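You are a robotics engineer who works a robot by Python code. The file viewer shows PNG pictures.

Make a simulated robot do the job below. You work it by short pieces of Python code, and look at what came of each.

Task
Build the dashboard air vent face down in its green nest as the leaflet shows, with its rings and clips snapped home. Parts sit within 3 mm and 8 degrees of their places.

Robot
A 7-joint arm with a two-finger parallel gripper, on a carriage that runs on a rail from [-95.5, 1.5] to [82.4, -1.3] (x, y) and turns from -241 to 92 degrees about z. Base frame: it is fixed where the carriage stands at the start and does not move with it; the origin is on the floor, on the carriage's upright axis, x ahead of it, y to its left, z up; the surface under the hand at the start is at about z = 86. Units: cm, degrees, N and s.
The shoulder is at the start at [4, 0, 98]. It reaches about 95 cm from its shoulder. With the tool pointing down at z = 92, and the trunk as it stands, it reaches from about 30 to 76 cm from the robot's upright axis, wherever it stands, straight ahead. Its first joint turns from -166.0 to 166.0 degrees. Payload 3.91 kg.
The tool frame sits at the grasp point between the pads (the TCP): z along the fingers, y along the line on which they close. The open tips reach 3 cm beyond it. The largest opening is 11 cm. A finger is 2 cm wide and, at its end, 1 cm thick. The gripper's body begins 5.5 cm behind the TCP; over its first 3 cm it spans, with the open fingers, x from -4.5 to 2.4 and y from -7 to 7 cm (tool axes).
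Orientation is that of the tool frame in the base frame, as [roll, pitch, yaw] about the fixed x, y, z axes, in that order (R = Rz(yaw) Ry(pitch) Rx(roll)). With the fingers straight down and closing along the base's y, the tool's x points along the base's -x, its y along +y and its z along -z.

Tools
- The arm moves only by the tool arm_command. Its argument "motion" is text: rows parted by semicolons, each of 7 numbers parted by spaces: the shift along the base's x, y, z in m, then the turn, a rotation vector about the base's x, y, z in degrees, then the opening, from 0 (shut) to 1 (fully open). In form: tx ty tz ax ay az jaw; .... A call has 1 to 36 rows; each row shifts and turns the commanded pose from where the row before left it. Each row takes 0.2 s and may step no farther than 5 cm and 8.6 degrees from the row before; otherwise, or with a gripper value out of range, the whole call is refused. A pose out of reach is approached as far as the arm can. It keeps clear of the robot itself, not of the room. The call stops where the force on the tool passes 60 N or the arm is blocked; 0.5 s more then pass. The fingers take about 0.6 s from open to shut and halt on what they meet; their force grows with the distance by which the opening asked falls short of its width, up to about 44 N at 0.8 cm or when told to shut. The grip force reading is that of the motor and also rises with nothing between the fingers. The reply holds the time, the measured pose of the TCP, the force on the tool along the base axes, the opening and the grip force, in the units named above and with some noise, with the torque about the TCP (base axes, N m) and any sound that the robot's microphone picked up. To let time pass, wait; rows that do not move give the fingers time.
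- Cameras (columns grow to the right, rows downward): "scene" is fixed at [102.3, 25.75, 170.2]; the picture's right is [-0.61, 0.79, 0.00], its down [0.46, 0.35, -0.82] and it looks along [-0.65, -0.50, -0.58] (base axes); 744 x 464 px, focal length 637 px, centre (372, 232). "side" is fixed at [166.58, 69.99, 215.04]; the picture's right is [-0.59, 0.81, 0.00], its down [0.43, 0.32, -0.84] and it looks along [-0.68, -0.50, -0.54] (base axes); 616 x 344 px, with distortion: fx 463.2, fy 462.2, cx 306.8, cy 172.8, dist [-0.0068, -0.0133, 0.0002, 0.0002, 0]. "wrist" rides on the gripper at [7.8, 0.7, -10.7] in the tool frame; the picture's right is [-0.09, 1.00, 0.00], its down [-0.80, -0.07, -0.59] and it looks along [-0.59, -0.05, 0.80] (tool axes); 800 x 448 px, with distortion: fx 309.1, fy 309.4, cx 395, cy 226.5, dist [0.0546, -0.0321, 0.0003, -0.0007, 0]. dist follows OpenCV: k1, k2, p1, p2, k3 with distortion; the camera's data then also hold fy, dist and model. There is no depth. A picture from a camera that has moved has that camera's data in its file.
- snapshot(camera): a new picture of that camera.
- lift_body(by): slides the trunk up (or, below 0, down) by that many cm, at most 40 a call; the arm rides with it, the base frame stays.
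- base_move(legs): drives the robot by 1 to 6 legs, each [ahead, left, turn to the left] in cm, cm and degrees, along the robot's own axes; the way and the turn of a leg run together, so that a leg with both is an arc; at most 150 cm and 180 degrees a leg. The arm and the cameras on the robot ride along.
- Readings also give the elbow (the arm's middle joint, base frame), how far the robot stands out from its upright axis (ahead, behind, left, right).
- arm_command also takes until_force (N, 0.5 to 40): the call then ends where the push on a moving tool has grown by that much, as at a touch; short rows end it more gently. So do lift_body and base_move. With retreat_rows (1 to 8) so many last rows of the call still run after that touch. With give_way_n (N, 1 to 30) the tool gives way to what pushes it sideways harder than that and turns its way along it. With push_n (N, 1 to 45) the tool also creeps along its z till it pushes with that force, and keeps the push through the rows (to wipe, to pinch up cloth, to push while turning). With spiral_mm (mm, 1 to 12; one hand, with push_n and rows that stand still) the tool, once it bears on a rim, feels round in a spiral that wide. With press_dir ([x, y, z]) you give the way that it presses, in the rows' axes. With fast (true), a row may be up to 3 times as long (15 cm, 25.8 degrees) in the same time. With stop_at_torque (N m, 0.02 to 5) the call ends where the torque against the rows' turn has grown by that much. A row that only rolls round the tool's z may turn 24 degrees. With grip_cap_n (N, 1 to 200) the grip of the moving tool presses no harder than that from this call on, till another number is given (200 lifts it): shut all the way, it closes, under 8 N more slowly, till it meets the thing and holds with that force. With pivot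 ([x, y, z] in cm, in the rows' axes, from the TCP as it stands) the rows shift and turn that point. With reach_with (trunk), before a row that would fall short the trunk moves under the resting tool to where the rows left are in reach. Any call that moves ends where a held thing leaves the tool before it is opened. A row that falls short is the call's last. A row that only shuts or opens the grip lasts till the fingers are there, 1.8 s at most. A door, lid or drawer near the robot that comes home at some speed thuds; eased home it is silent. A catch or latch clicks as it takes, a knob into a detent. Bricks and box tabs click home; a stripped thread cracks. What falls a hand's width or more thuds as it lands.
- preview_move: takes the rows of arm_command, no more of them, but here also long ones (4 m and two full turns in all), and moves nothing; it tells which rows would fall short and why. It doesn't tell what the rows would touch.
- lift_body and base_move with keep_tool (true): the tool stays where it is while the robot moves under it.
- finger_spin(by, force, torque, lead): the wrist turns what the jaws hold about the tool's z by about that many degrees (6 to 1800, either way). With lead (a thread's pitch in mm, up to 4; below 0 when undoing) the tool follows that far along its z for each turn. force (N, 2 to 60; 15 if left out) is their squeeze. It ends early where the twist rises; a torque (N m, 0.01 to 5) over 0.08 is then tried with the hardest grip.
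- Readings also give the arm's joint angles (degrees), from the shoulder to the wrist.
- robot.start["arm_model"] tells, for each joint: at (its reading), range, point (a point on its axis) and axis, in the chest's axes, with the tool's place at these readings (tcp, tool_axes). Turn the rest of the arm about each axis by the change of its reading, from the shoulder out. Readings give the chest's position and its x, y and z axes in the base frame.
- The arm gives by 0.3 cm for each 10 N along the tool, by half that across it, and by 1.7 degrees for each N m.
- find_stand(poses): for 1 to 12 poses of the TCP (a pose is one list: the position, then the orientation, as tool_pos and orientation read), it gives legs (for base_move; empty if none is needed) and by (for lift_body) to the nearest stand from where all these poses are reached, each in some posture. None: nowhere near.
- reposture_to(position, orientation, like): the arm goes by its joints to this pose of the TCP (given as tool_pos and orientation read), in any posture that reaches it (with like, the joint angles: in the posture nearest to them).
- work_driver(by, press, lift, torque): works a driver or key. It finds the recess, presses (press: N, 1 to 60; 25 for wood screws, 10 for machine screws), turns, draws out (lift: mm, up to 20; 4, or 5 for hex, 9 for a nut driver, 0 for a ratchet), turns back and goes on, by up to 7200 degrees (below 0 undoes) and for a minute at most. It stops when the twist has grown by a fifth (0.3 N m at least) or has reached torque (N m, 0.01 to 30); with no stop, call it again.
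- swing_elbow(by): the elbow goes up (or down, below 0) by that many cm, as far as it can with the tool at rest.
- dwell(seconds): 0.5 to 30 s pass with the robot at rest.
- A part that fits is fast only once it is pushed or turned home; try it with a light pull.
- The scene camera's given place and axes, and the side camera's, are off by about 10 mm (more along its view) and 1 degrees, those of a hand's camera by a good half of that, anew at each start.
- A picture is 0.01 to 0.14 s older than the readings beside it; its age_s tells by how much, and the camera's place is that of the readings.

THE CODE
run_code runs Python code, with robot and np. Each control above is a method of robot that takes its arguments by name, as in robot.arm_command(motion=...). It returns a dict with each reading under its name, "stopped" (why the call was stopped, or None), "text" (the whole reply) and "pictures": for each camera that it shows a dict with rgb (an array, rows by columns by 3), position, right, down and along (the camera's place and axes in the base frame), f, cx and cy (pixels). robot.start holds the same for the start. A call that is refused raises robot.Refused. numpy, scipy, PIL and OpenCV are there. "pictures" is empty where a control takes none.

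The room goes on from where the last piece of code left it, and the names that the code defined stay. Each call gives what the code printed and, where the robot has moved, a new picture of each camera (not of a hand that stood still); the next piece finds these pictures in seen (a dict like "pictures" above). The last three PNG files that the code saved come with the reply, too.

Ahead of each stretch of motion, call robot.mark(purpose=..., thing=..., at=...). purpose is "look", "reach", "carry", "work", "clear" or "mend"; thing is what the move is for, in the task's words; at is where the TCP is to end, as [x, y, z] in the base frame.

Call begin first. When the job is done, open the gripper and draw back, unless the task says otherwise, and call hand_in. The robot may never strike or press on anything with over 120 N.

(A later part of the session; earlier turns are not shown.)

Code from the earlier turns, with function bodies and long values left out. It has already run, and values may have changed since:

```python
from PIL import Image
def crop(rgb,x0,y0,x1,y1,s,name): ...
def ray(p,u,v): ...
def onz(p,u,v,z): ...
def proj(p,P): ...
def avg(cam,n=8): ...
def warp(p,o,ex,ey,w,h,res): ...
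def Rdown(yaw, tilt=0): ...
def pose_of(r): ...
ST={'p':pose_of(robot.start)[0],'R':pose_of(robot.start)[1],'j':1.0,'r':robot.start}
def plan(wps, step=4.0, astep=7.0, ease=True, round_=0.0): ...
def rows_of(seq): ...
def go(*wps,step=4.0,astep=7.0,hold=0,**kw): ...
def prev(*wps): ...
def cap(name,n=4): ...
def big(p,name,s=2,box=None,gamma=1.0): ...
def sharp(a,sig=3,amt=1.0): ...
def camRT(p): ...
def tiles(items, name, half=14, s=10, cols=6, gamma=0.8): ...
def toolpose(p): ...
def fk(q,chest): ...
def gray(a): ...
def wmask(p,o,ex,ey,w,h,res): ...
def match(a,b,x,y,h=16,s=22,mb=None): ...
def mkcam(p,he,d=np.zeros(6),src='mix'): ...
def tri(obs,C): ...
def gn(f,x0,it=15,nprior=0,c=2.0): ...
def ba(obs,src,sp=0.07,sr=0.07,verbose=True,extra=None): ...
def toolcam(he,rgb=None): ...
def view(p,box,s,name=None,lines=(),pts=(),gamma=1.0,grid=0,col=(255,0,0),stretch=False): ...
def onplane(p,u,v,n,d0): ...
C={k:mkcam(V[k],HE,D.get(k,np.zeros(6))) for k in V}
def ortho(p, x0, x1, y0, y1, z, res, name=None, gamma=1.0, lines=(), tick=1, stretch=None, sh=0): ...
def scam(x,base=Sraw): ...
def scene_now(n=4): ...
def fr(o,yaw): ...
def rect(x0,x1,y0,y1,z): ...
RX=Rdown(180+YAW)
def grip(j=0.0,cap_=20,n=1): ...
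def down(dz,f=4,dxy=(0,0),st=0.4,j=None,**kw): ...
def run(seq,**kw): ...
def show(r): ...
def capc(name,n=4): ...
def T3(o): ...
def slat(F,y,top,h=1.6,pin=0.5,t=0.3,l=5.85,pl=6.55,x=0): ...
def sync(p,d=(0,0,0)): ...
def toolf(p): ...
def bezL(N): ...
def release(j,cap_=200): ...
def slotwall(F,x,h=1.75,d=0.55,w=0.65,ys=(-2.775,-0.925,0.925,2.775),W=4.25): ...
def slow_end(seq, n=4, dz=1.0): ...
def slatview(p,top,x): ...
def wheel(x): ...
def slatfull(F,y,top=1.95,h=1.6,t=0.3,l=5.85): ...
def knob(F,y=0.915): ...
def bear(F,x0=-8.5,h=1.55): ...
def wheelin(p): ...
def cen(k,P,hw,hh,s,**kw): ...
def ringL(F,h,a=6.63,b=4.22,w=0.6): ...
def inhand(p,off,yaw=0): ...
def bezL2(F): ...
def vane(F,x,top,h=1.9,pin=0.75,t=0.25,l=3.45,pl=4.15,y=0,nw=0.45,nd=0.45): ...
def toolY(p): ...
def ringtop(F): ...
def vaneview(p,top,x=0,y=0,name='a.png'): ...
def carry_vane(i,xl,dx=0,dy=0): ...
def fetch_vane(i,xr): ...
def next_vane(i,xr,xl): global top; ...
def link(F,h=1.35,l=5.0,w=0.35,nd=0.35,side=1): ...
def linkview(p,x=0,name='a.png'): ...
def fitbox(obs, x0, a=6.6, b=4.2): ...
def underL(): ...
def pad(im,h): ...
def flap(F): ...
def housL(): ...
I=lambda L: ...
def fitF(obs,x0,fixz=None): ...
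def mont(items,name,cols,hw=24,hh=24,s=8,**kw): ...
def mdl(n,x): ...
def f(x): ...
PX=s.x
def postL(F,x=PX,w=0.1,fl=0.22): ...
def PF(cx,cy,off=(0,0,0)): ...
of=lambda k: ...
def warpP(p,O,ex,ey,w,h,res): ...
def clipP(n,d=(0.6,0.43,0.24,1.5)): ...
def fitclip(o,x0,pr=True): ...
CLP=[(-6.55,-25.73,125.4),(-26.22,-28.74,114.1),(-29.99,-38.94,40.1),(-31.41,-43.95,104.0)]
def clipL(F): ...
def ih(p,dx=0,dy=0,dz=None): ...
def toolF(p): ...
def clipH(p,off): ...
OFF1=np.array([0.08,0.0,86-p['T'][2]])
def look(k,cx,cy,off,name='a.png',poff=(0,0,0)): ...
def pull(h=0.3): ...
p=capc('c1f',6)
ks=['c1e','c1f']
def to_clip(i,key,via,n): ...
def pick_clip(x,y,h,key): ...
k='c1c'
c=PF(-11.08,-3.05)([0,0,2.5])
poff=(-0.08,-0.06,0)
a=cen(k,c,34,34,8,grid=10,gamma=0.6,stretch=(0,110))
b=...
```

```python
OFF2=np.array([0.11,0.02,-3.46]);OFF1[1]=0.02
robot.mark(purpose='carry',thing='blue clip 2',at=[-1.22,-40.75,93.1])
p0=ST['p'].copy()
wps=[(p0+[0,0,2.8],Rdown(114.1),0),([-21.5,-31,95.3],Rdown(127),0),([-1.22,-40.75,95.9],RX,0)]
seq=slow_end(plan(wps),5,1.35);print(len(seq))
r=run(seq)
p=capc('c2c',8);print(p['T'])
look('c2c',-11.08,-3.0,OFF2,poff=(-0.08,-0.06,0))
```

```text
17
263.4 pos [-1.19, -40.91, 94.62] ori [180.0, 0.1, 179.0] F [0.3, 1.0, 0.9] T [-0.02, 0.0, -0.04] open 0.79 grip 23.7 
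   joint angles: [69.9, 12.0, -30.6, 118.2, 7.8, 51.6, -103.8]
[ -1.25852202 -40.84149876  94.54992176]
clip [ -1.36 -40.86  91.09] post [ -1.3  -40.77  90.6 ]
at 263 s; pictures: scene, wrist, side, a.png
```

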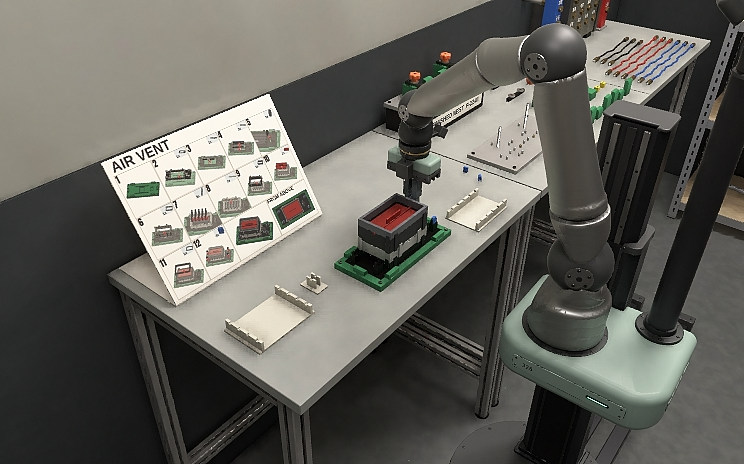

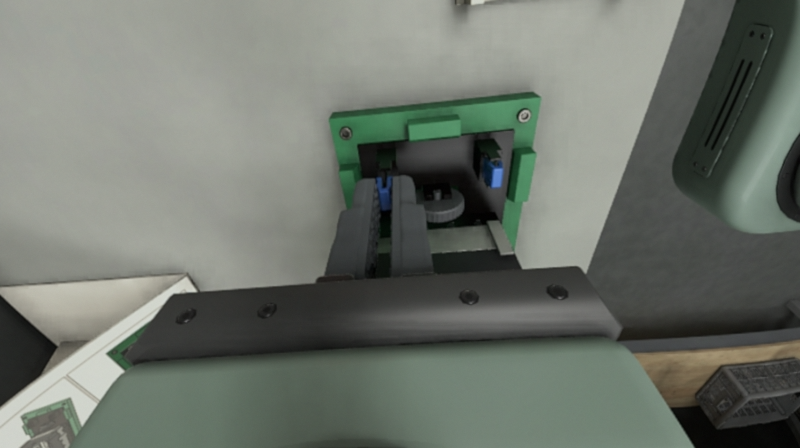

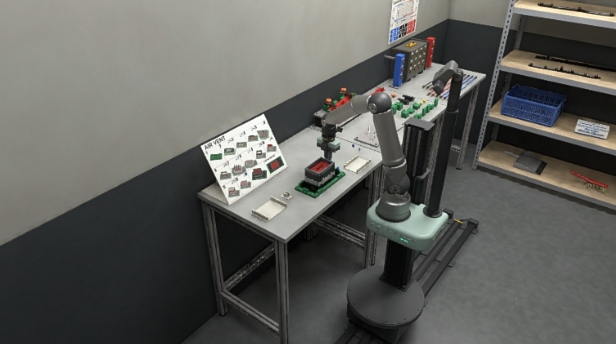

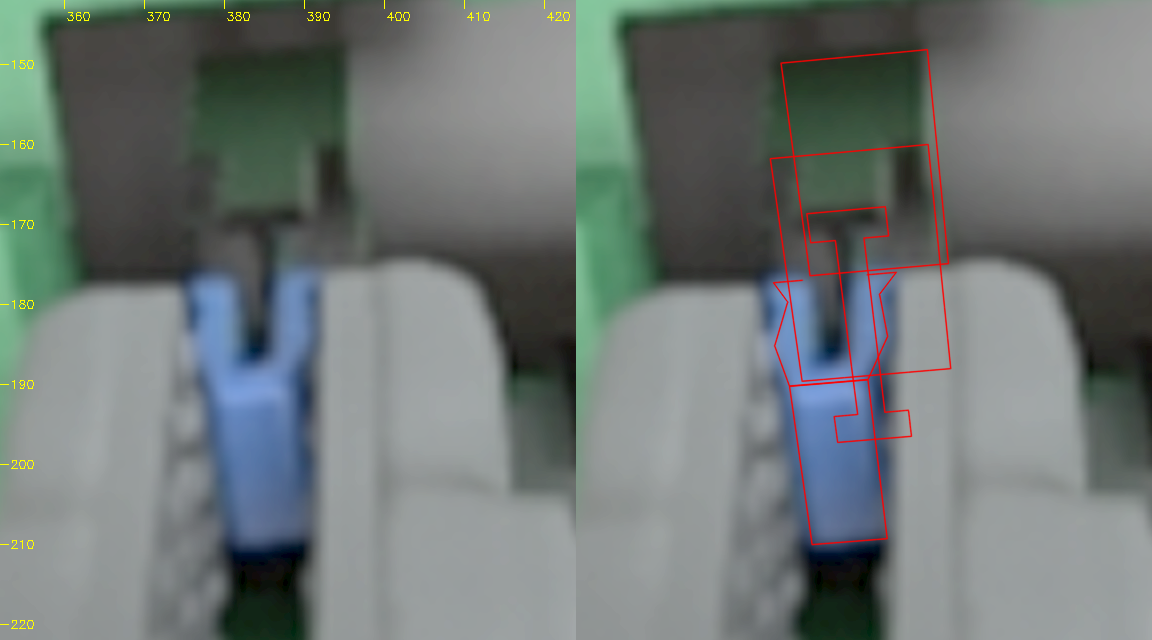

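```python
r=down(1.8,3.5,(-0.01,-0.02),st=0.14)
p=capc('c2d',6);print(p['T'],ST['p'])
look('c2d',-11.08,-3.0,OFF2,poff=(-0.08,-0.16,0))
```

```text
266.1 pos [-1.19, -40.82, 93.24] ori [180.0, 0.2, 179.0] F [2.4, 1.0, -0.1] T [0.03, -0.08, 0.02] open 0.79 grip 23.9 STOP
   joint angles: [70.4, 13.4, -30.3, 119.1, 9.0, 49.7, -104.8] | stopped in row 11: the force on the tool changed by as much as was asked; the commanded pose now lies on the r
[ -1.21071263 -40.72200152  93.2842241 ] [ -1.23 -40.77  93.24]
clip [ -1.31 -40.74  89.82] post [ -1.3  -40.87  90.6 ]
at 266 s; pictures: scene, wrist, side, a.png
```

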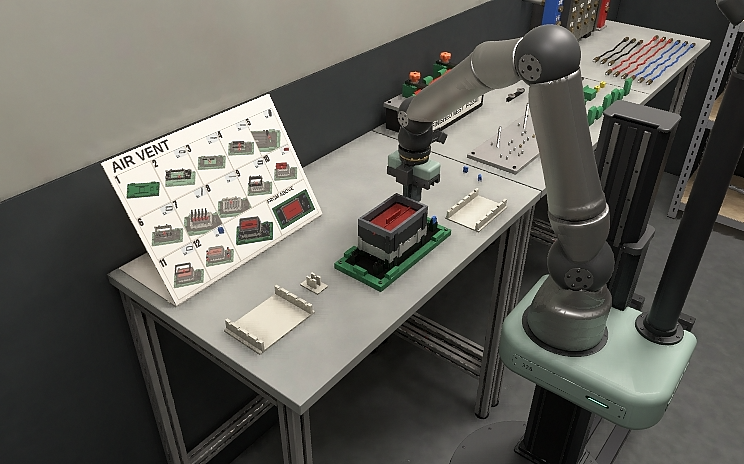

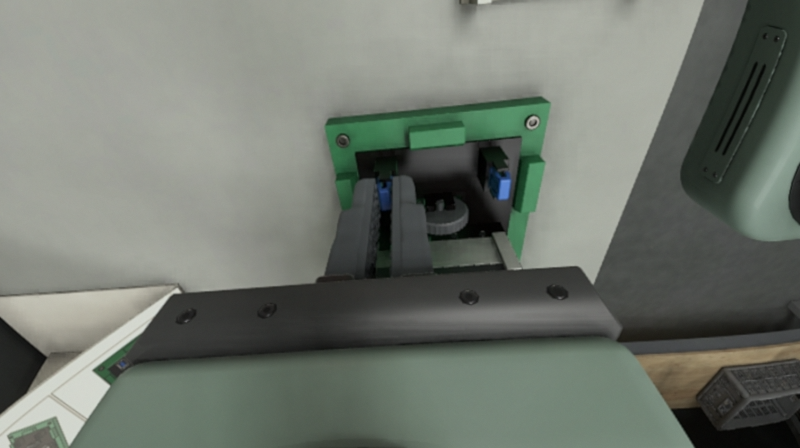

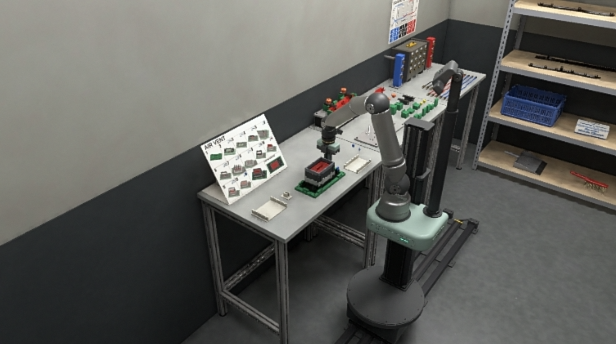

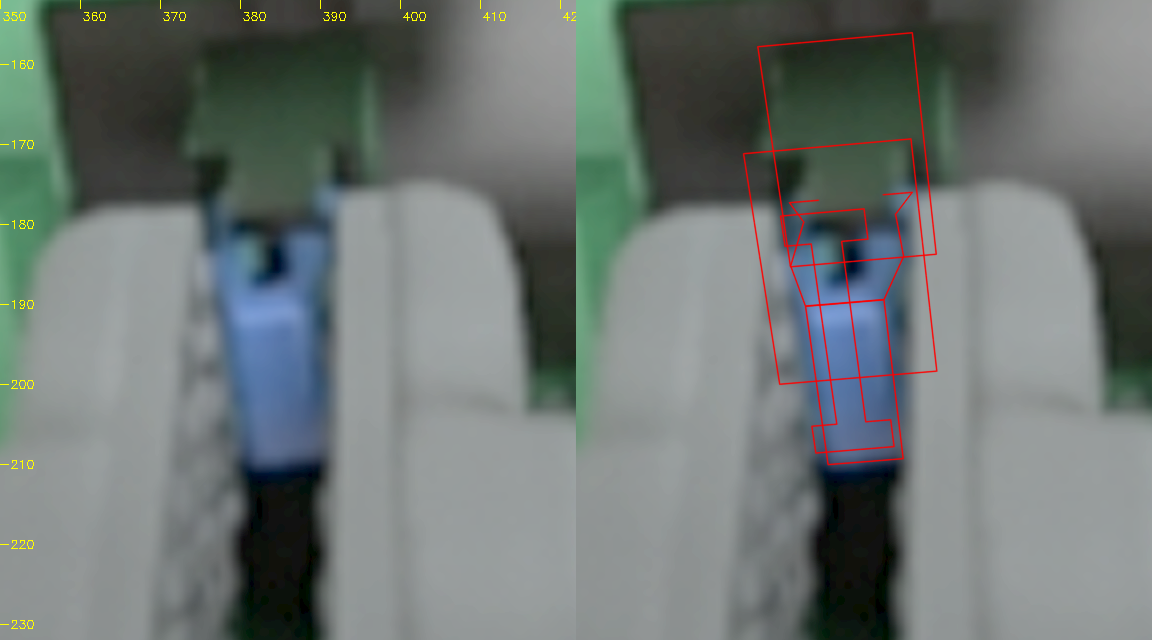

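```python
robot.mark(purpose='work',thing='blue clip 2',at=[-1.19,-40.77,93.05])
r=down(1.0,16,(0.04,0),st=0.15)
p=capc('c2e',6);print(p['T'],ST['p'])
look('c2e',-11.08,-3.0,OFF2,poff=(-0.05,-0.05,0))
```

```text
268.2 pos [-1.12, -40.86, 92.92] ori [180.0, 0.2, 179.0] F [2.4, 1.3, -0.1] T [0.03, -0.1, 0.04] open 0.79 grip 23.6 STOP
   joint angles: [70.4, 13.5, -30.2, 119.3, 9.2, 49.3, -104.9] | heard: snap | stopped in row 7: the force on the tool changed by as much as was asked; the commanded pose now lies on the ro
[ -1.17449233 -40.76479207  92.96201439] [ -1.19 -40.77  92.92]
clip [ -1.28 -40.78  89.5 ] post [ -1.27 -40.76  90.6 ]
at 268 s; pictures: scene, wrist, side, a.png
```

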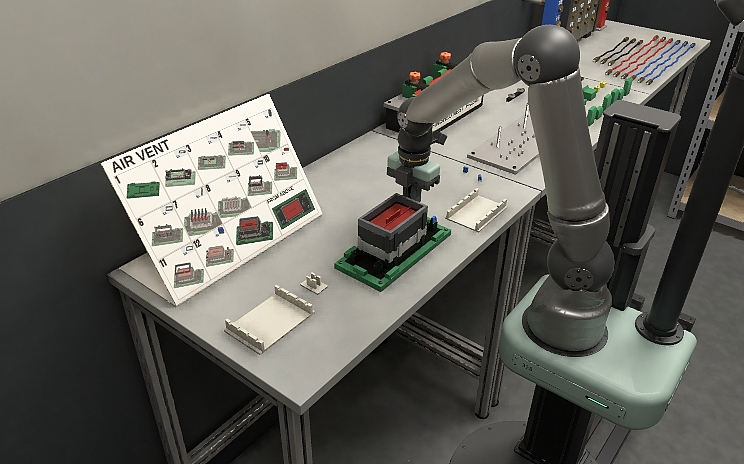

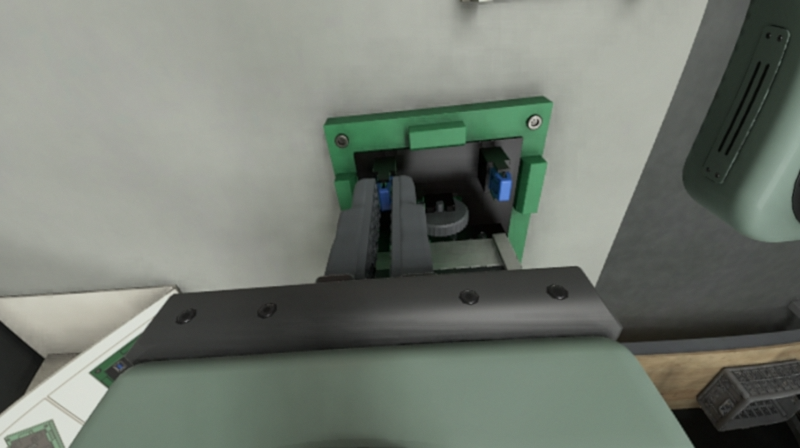

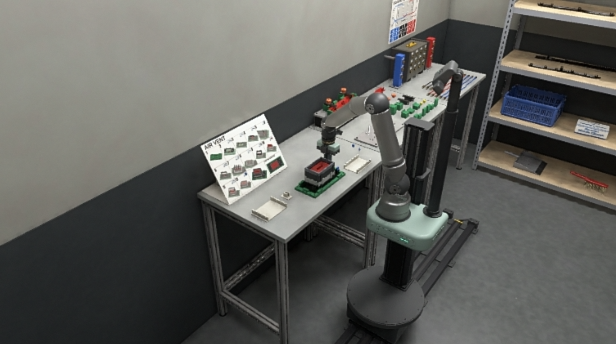

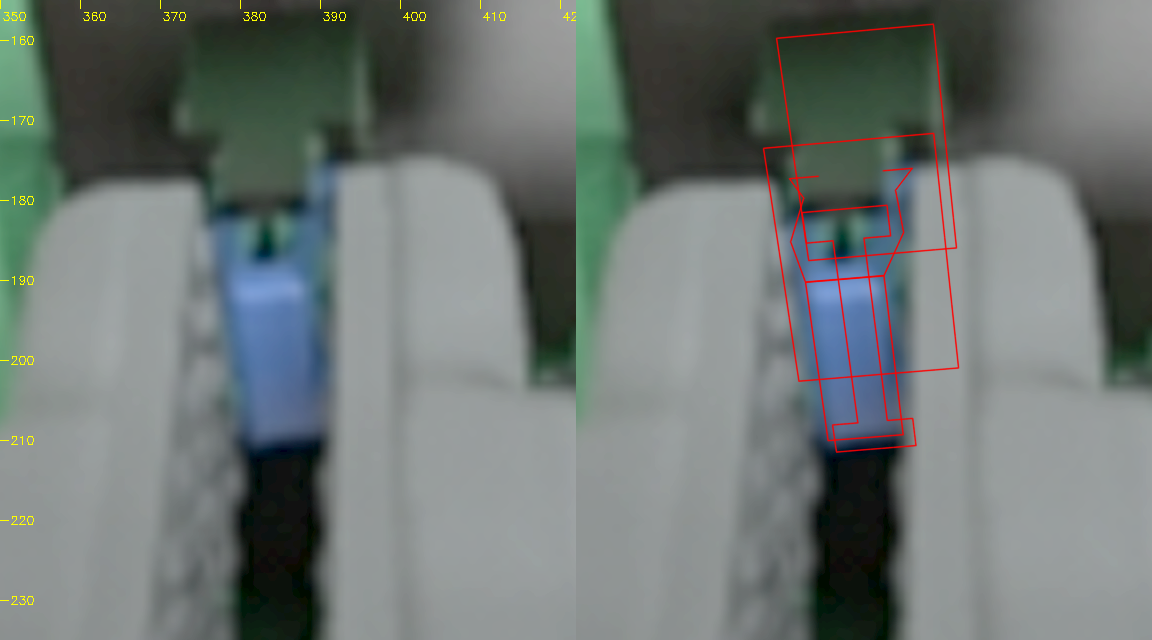

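```python
r=pull(0.28)
print(r['mean force'] if 'mean force' in r else r.keys())
if r['mean force'][2]<-1.5:
    robot.mark(purpose='clear',thing='blue clip 2',at=[-1.19,-40.77,95.6])
    r=release(0.16)
    to_clip(3,'c3a',[([-5.5,-41.2,96.2],Rdown(168),0.17)],3)
```

```text
269.2 pos [-1.09, -40.7, 93.22] ori [-179.9, 0.1, 179.0] F [2.2, -1.0, -2.4] T [-0.05, -0.06, -0.01] open 0.79 grip 23.5 
   mean force: [2.98, -0.87, -2.66] | joint angles: [70.2, 13.2, -30.2, 119.4, 8.9, 49.4, -104.6]
[2.98, -0.87, -2.66]
270.6 pos [-1.08, -40.73, 93.19] ori [-179.9, 0.0, 179.0] F [0.3, -0.1, 1.0] T [0.01, -0.01, 0.02] open 1.75 grip 0.1 
   mean force: [-0.01, -0.18, -0.81] | joint angles: [70.1, 13.3, -30.2, 119.4, 8.8, 49.4, -104.4]
18
274.5 pos [-31.58, -43.98, 91.82] ori [179.7, 0.0, 104.1] F [0.0, -0.6, 0.1] T [-0.01, -0.02, 0.03] open 1.87 grip 0.0 
   joint angles: [100.3, 40.0, -43.3, 88.2, 29.5, 63.9, -74.4]
[-31.61271637 -44.05431634  91.83505   ]
at 275 s; pictures: scene, wrist, side, a.png
```

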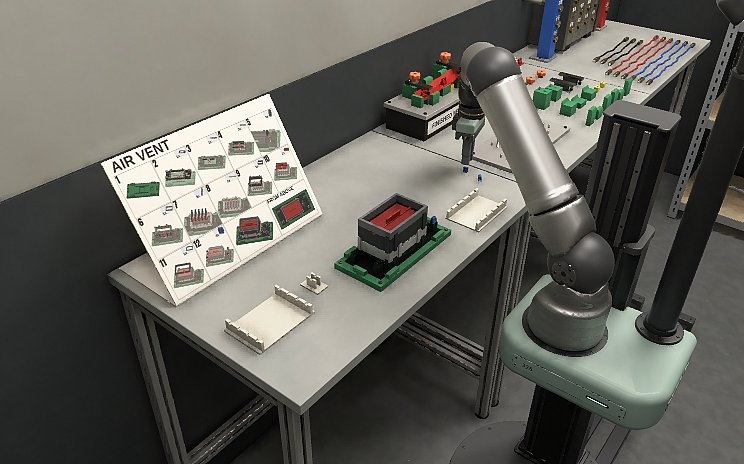

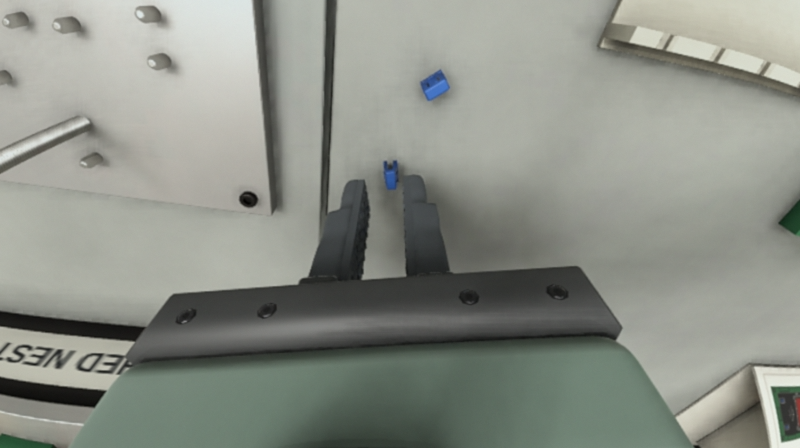

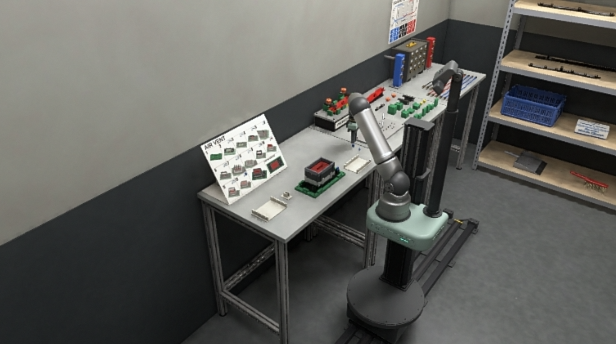

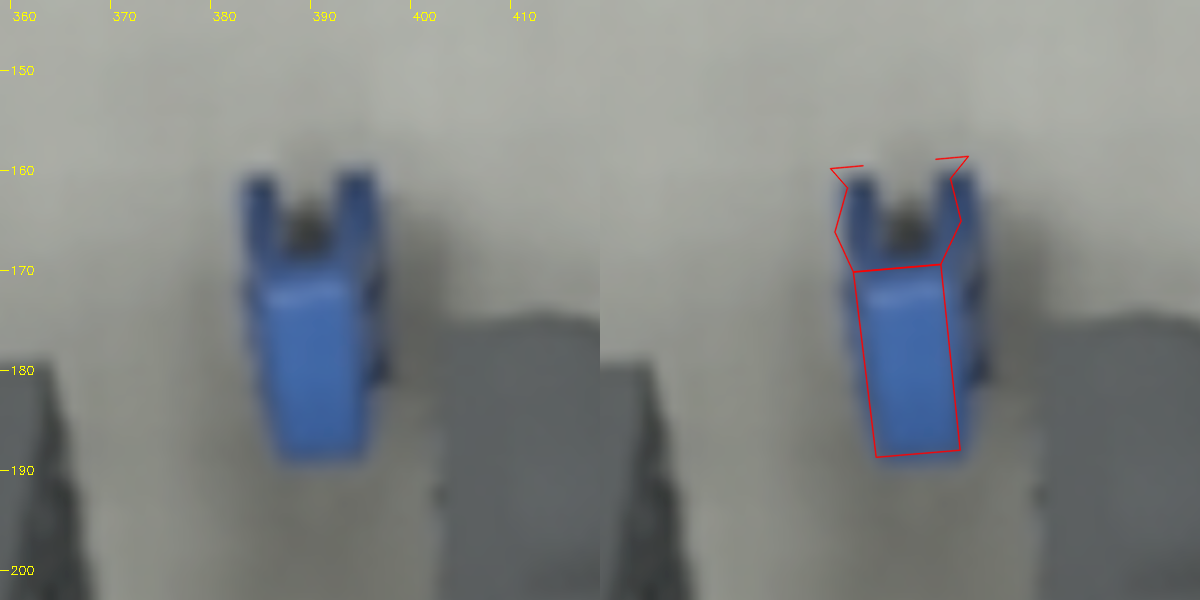

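```python
OFF3=pick_clip(-31.34,-43.99,104.2,'c3b')
c=CLP[2]
a=cen('c3a',[c[0],c[1],86.7],26,26,10,grid=10,gamma=0.8);b=cen('c3a',[c[0],c[1],86.7],26,26,10,gamma=0.8,lines=clipL(fr([c[0]+0.07,c[1]-0.05,86],c[2])))
Image.fromarray(np.hstack([a,b])).save('b.png')
RB=Rdown(-0.85)
# posts at the far end, from the two seated ones
P2=np.array([-1.27,-40.78,90.6])+20.0*np.array([np.cos(np.radians(-0.85)),np.sin(np.radians(-0.85)),0]);print(P2)
p0=ST['p'].copy()
wps=[(p0+[0,0,2.8],Rdown(104.2),0),([-26.5,-44.5,96],Rdown(94),0),([-2,-45.5,102],Rdown(42),0),([15,-43.5,102],Rdown(6),0),([P2[0]-0.05,P2[1],100.6],RB,0),([P2[0]-0.05,P2[1],96],RB,0)]
prev(*wps)
```

```text
276.2 pos [-31.36, -44.1, 89.63] ori [179.8, 0.0, 104.1] F [0.3, -0.8, 0.6] T [0.02, 0.05, -0.02] open 1.67 grip 0.1 
   joint angles: [100.6, 41.2, -42.2, 89.7, 30.5, 61.2, -74.9]
276.9 pos [-31.38, -44.08, 89.62] ori [179.8, 0.0, 104.2] F [-0.4, 0.9, 0.4] T [0.0, 0.02, 0.01] open 0.78 grip 12.6 
   mean force: [-0.14, -0.07, -0.01] | joint angles: [100.6, 41.2, -42.2, 89.8, 30.5, 61.2, -75.0]
[-31.35173575 -44.0392112   89.57368286]
[ 18.72779918 -41.07669509  90.6       ]
every row is in reach
at 277 s; pictures: scene, wrist, side, a.png, b.png
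```

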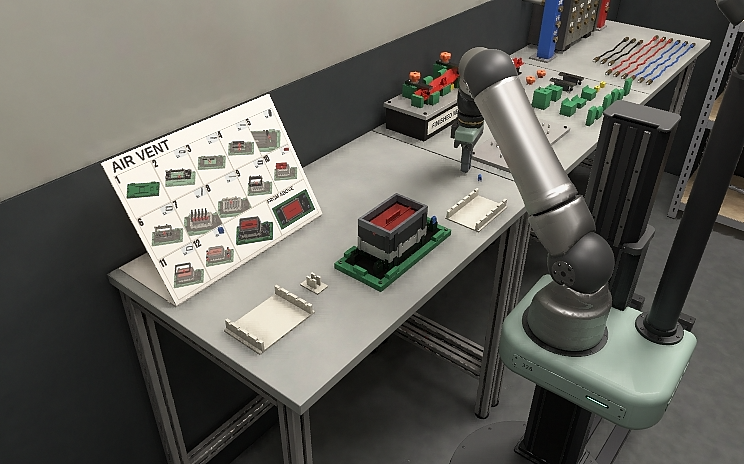

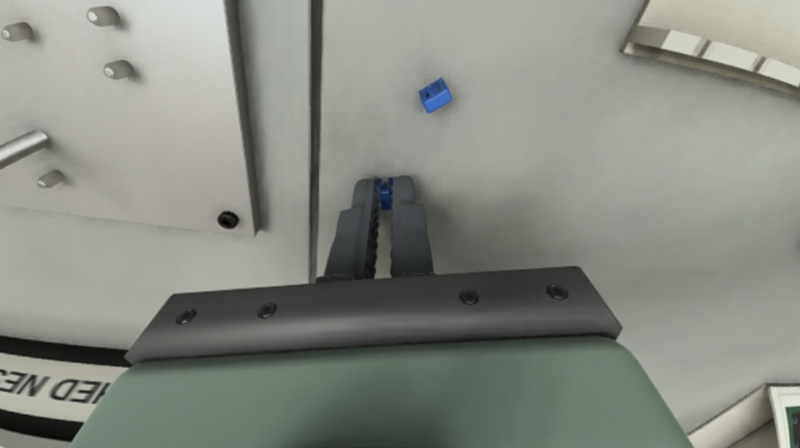

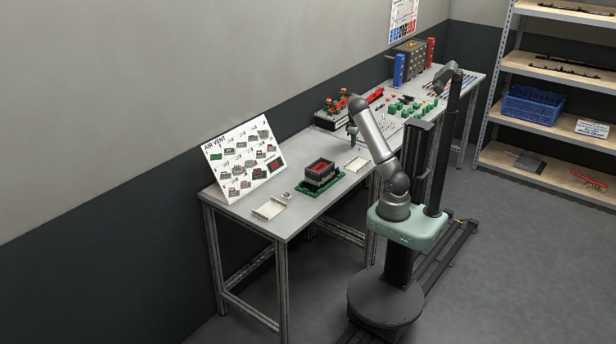

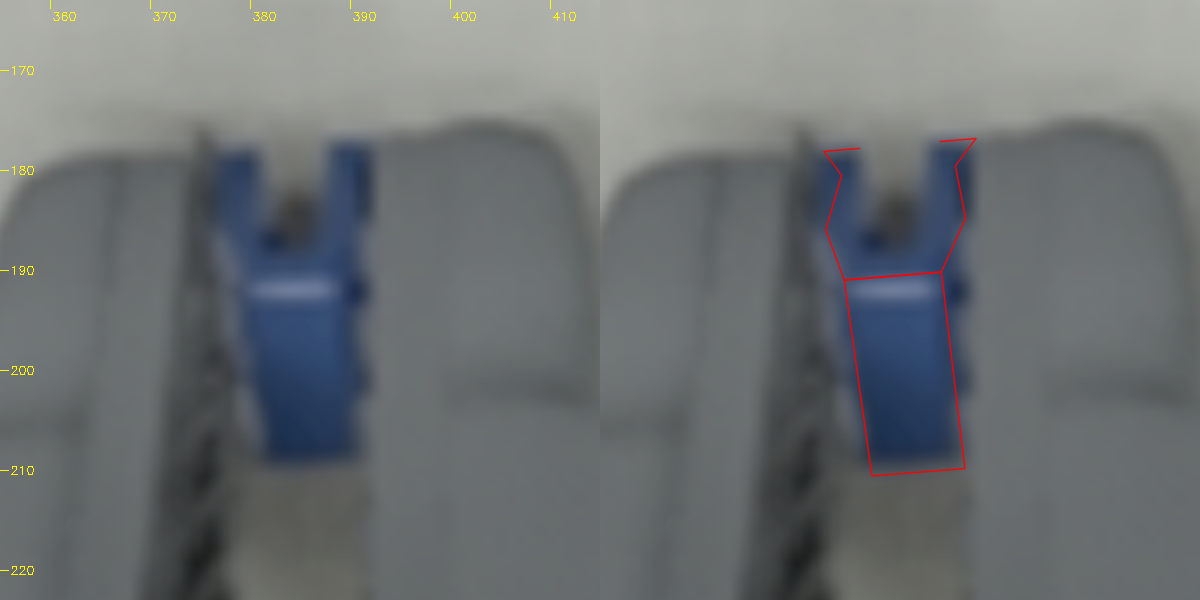

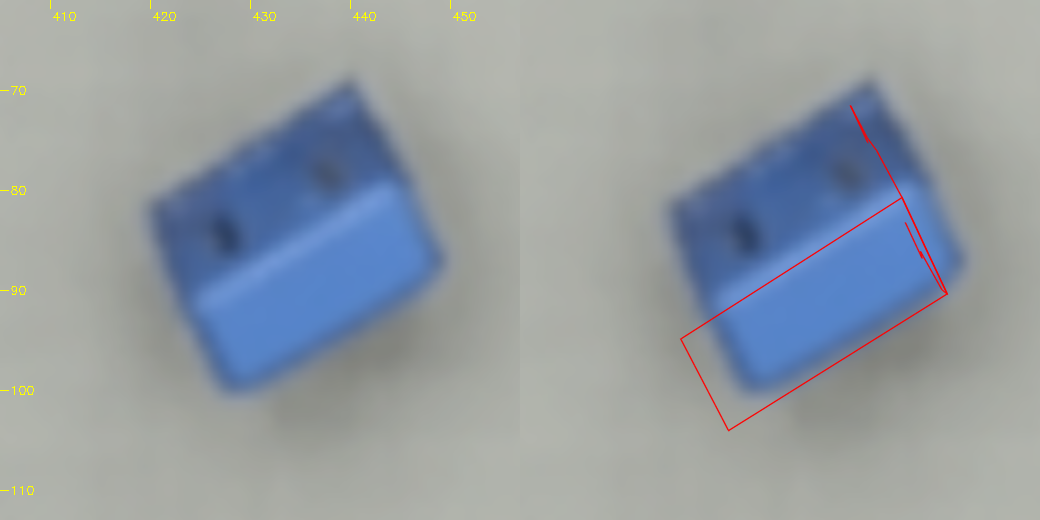

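```python
CLP[2]=(-29.84,-38.81,39.2)
OFF3=np.array([0.02,0.0,-3.57])
robot.mark(purpose='carry',thing='blue clip 3',at=[18.68,-41.07,93.15])
wps=[(p0+[0,0,2.8],Rdown(104.2),0),([-26.5,-44,96],Rdown(94),0),([-2,-43.3,102],Rdown(42),0),([16,-41.9,102],Rdown(5),0),([19.0,-41.1,100.6],RB,0),([18.68,-41.07,96.1],RB,0)]
seq=slow_end(plan(wps),5,1.45);print(len(seq))
r=run(seq)
p=capc('c3c',8);print(p['T'])
look('c3c',8.92,-3.0,OFF3,poff=(-0.05,-0.05,0))
```

```text
26
282.5 pos [18.73, -41.09, 94.72] ori [179.9, -0.1, -0.9] F [0.0, -0.1, 0.4] T [0.01, -0.03, -0.01] open 0.73 grip 34.2 
   joint angles: [10.6, 37.5, -79.5, 113.6, 41.4, 65.1, 73.1]
[ 18.63107664 -41.14637418  94.74714114]
clip [ 18.66 -41.16  91.18] post [ 18.72 -41.05  90.6 ]
at 283 s; pictures: scene, wrist, side, a.png
```

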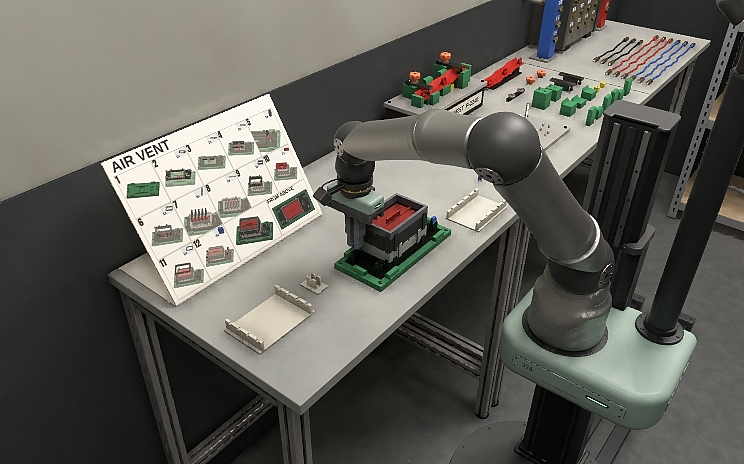

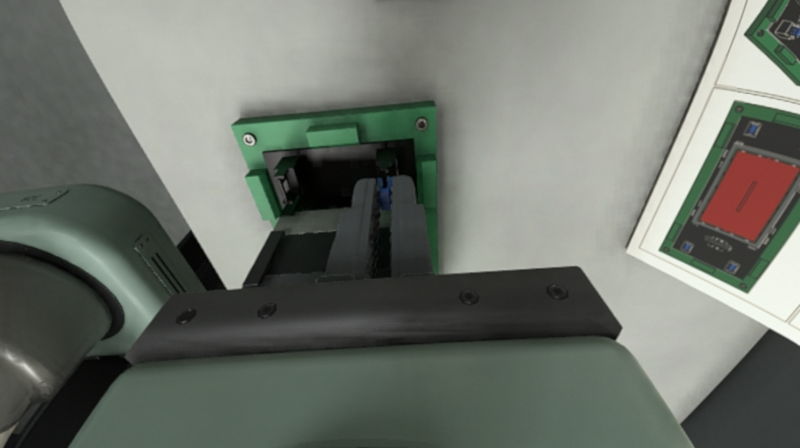

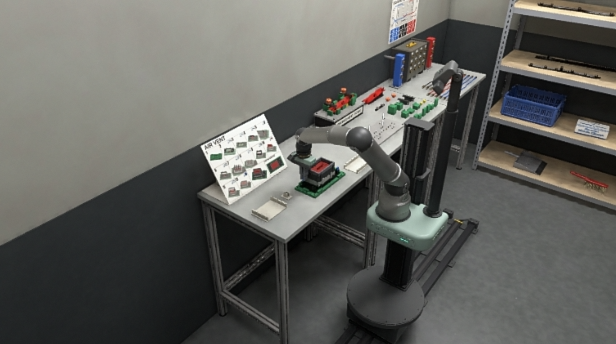

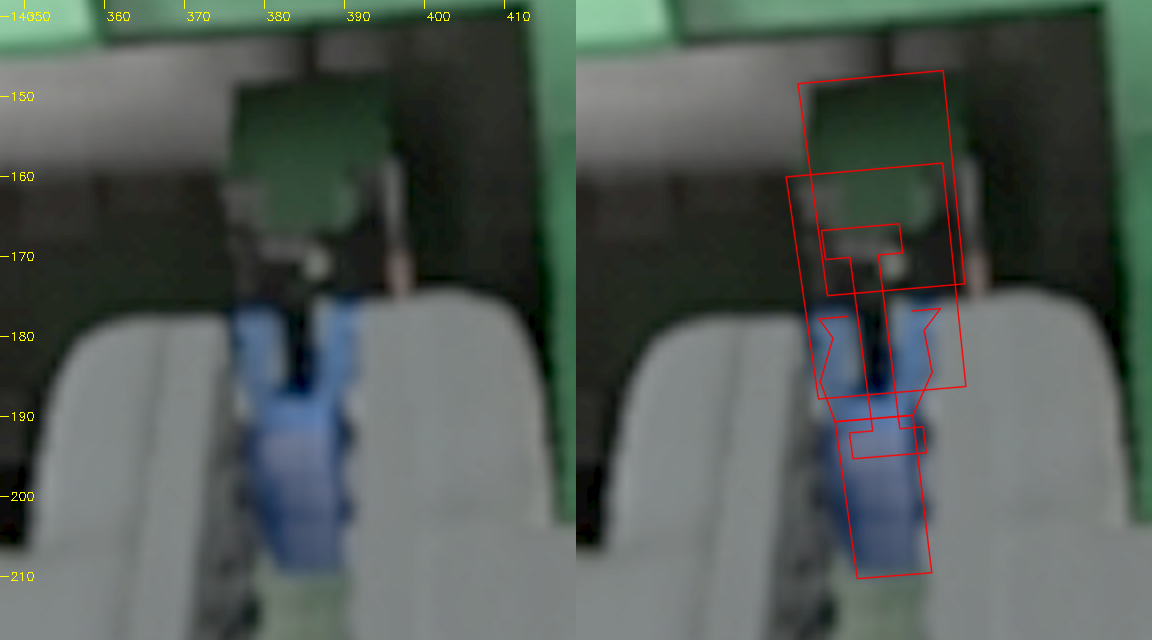

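```python
r=down(1.8,3.5,(-0.06,-0.09),st=0.14)
p=capc('c3d',6);print(p['T'],ST['p'])
look('c3d',8.92,-3.0,OFF3,poff=(-0.08,-0.19,0))
```

```text
285.5 pos [18.74, -41.09, 93.47] ori [179.9, -0.1, -0.9] F [1.4, -0.8, 0.9] T [0.0, 0.0, -0.01] open 0.73 grip 33.9 STOP
   joint angles: [11.7, 38.2, -77.8, 114.6, 42.6, 63.4, 72.2] | stopped in row 12: the force on the tool changed by as much as was asked; the commanded pose now lies on the r
[ 18.62104582 -41.14751583  93.3778111 ] [ 18.62 -41.16  93.47]
clip [ 18.65 -41.16  89.81] post [ 18.69 -41.19  90.6 ]
at 285 s; pictures: scene, wrist, side, a.png
```

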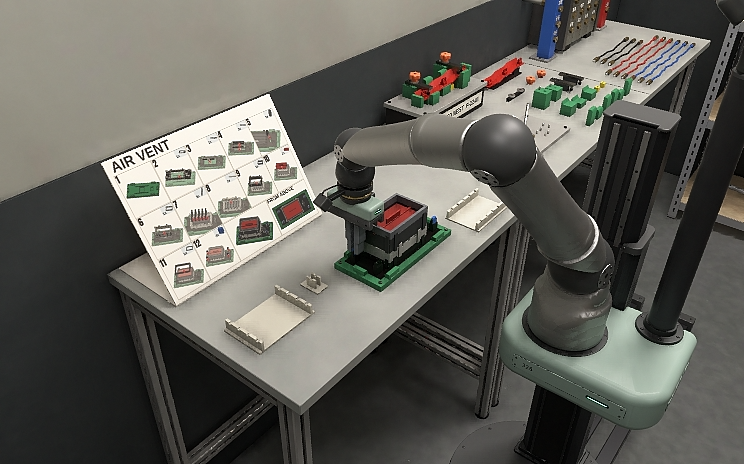

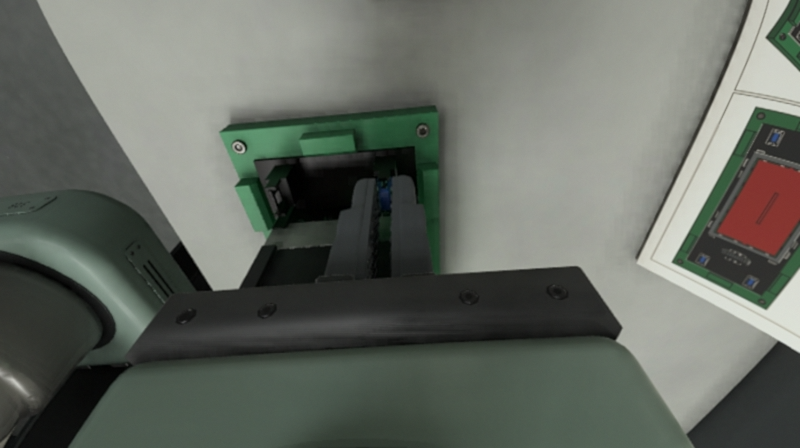

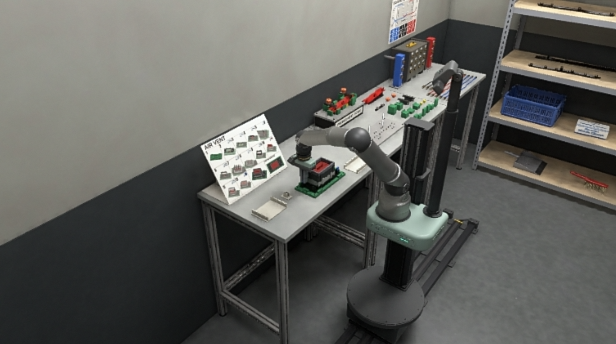

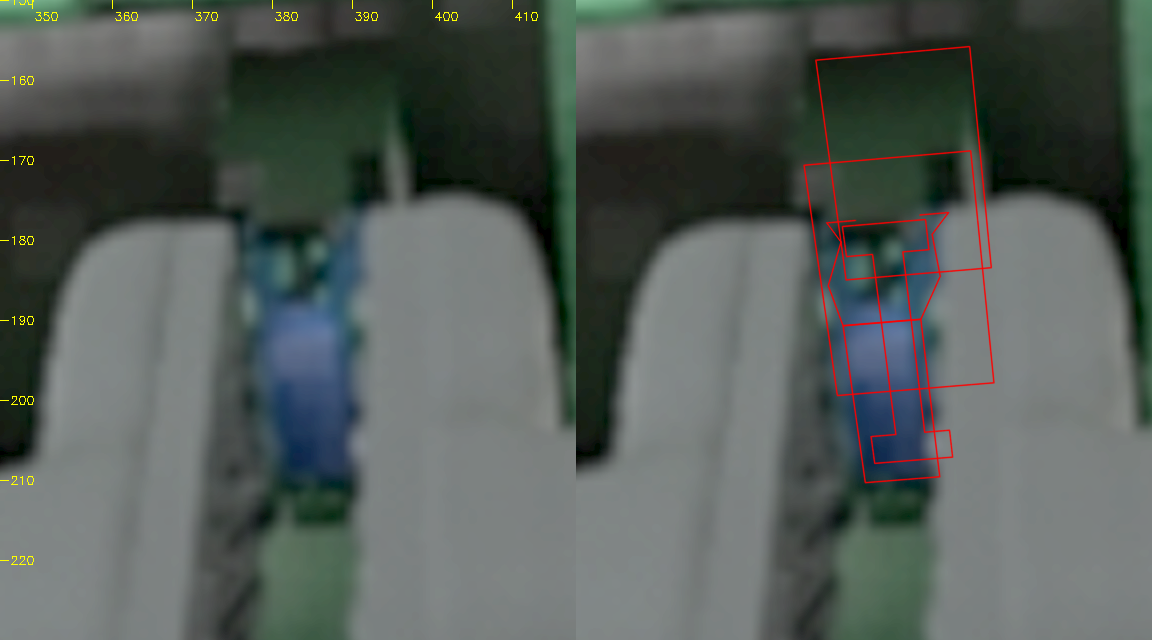

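```python
robot.mark(purpose='work',thing='blue clip 3',at=[18.63,-41.16,93.1])
r=down(1.1,16,(0.02,0),st=0.15)
p=capc('c3e',6);print(p['T'],ST['p'])
look('c3e',8.92,-3.0,OFF3,poff=(-0.08,-0.17,0))
if 'snap' in r['text']:
    r=pull(0.28)
```

```text
287.3 pos [18.63, -41.23, 93.25] ori [179.9, -0.2, -0.9] F [1.9, -0.5, 0.4] T [0.02, -0.04, -0.04] open 0.73 grip 33.8 STOP
   joint angles: [12.0, 38.2, -77.5, 114.6, 42.7, 63.3, 72.1] | heard: snap | stopped in row 6: the force on the tool changed by as much as was asked; the commanded pose now lies on the ro
[ 18.59774675 -41.1554272   93.2204937 ] [ 18.64 -41.16  93.25]
clip [ 18.63 -41.16  89.65] post [ 18.69 -41.17  90.6 ]
288.3 pos [18.74, -41.2, 93.52] ori [179.9, -0.1, -1.0] F [-0.9, 0.6, -3.6] T [0.01, -0.02, -0.01] open 0.73 grip 34.1 
   mean force: [-0.26, 0.37, -2.38] | joint angles: [11.7, 38.0, -77.8, 114.4, 42.4, 63.6, 72.4]
at 288 s; pictures: scene, wrist, side, a.png
```

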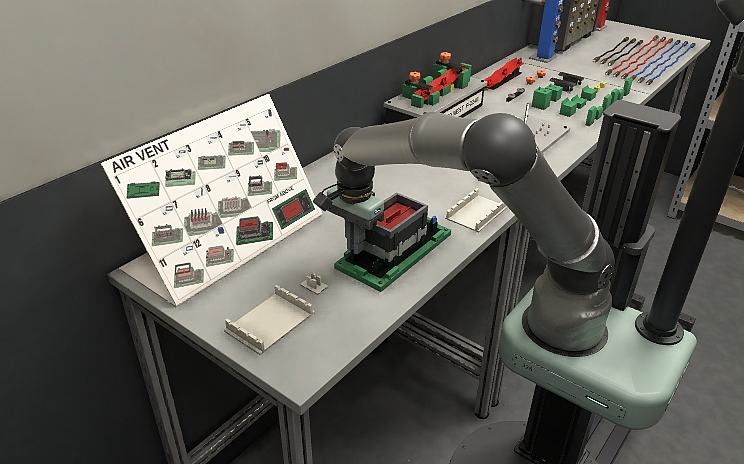

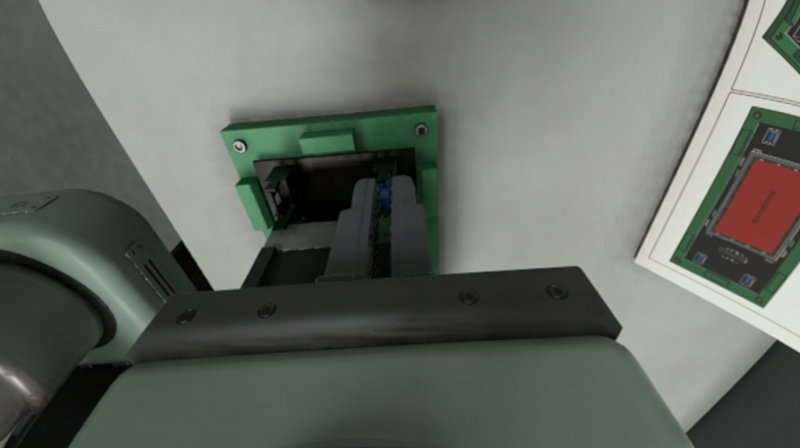

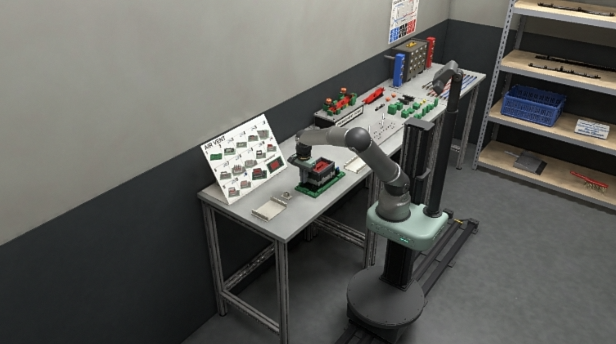

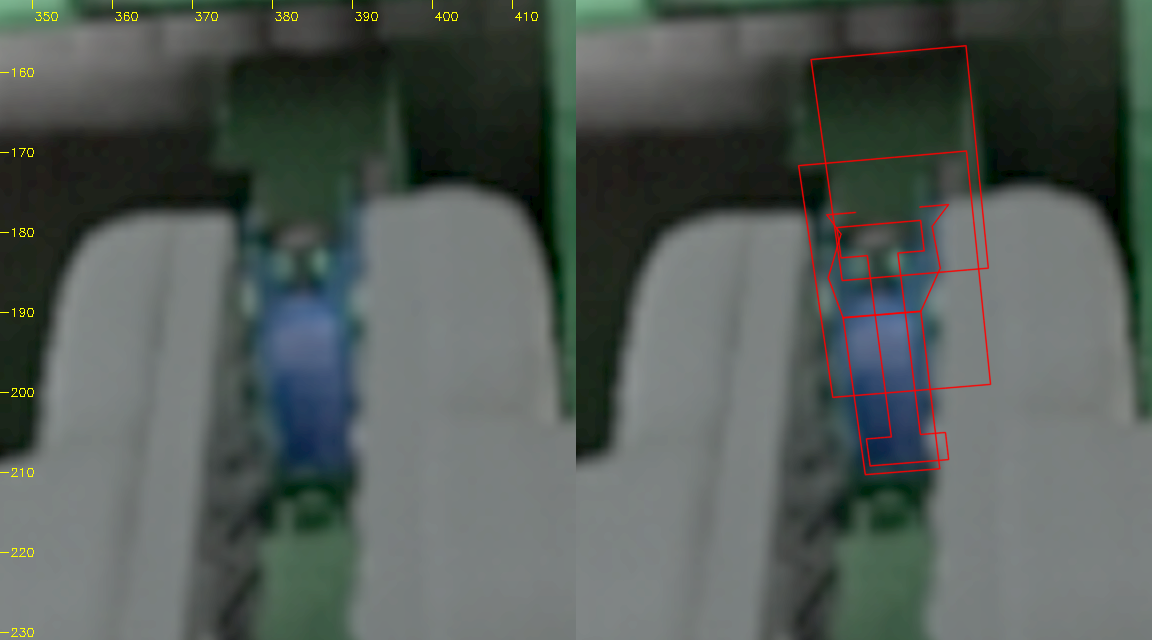

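```python
p0=ST['p'].copy()
r=run([(p0-[0,0,0.22],ST['R'],0.0)])
robot.mark(purpose='clear',thing='blue clip 3',at=[18.7,-41.16,100.5])
r=release(0.16);print(r['elbow'])
p0=ST['p'].copy()
via=[([19.0,-41.1,100.4],RB,0.16),([16,-40.9,101.8],Rdown(2),0.16),([-1,-40.2,101.8],Rdown(16),0.17)]
c=CLP[2]
prev((p0+[0,0,2.4],ST['R'],0.16),*via,([c[0],c[1],93.2],Rdown(c[2]),0.18),([c[0],c[1],89.5],Rdown(c[2]),0.18))
to_clip(2,'c4a',via,4)
```

```text
288.8 pos [18.65, -41.04, 93.34] ori [179.9, -0.1, -0.9] F [-0.7, -0.5, -3.0] T [0.03, -0.03, 0.03] open 0.73 grip 33.7 
   joint angles: [11.9, 38.1, -77.6, 114.5, 42.5, 63.4, 72.3]
289.4 pos [18.53, -41.25, 93.35] ori [179.9, -0.1, -1.0] F [-0.8, 0.2, -0.3] T [0.0, -0.02, 0.0] open 1.73 grip 0.1 
   mean force: [0.44, 0.17, -0.95] | joint angles: [12.1, 38.1, -77.6, 114.4, 42.6, 63.4, 72.2]
[26.68, -8.6, 127.23]
every row is in reach
23
294.3 pos [-29.83, -38.74, 91.71] ori [180.0, 0.2, 39.2] F [0.0, 0.5, -0.1] T [0.01, -0.01, 0.0] open 1.96 grip 0.1 
   joint angles: [92.1, 36.9, -54.1, 100.2, 33.9, 60.5, -17.3]
[-29.82464162 -38.7753658   91.68442207]
at 294 s; pictures: scene, wrist, side, a.png
```

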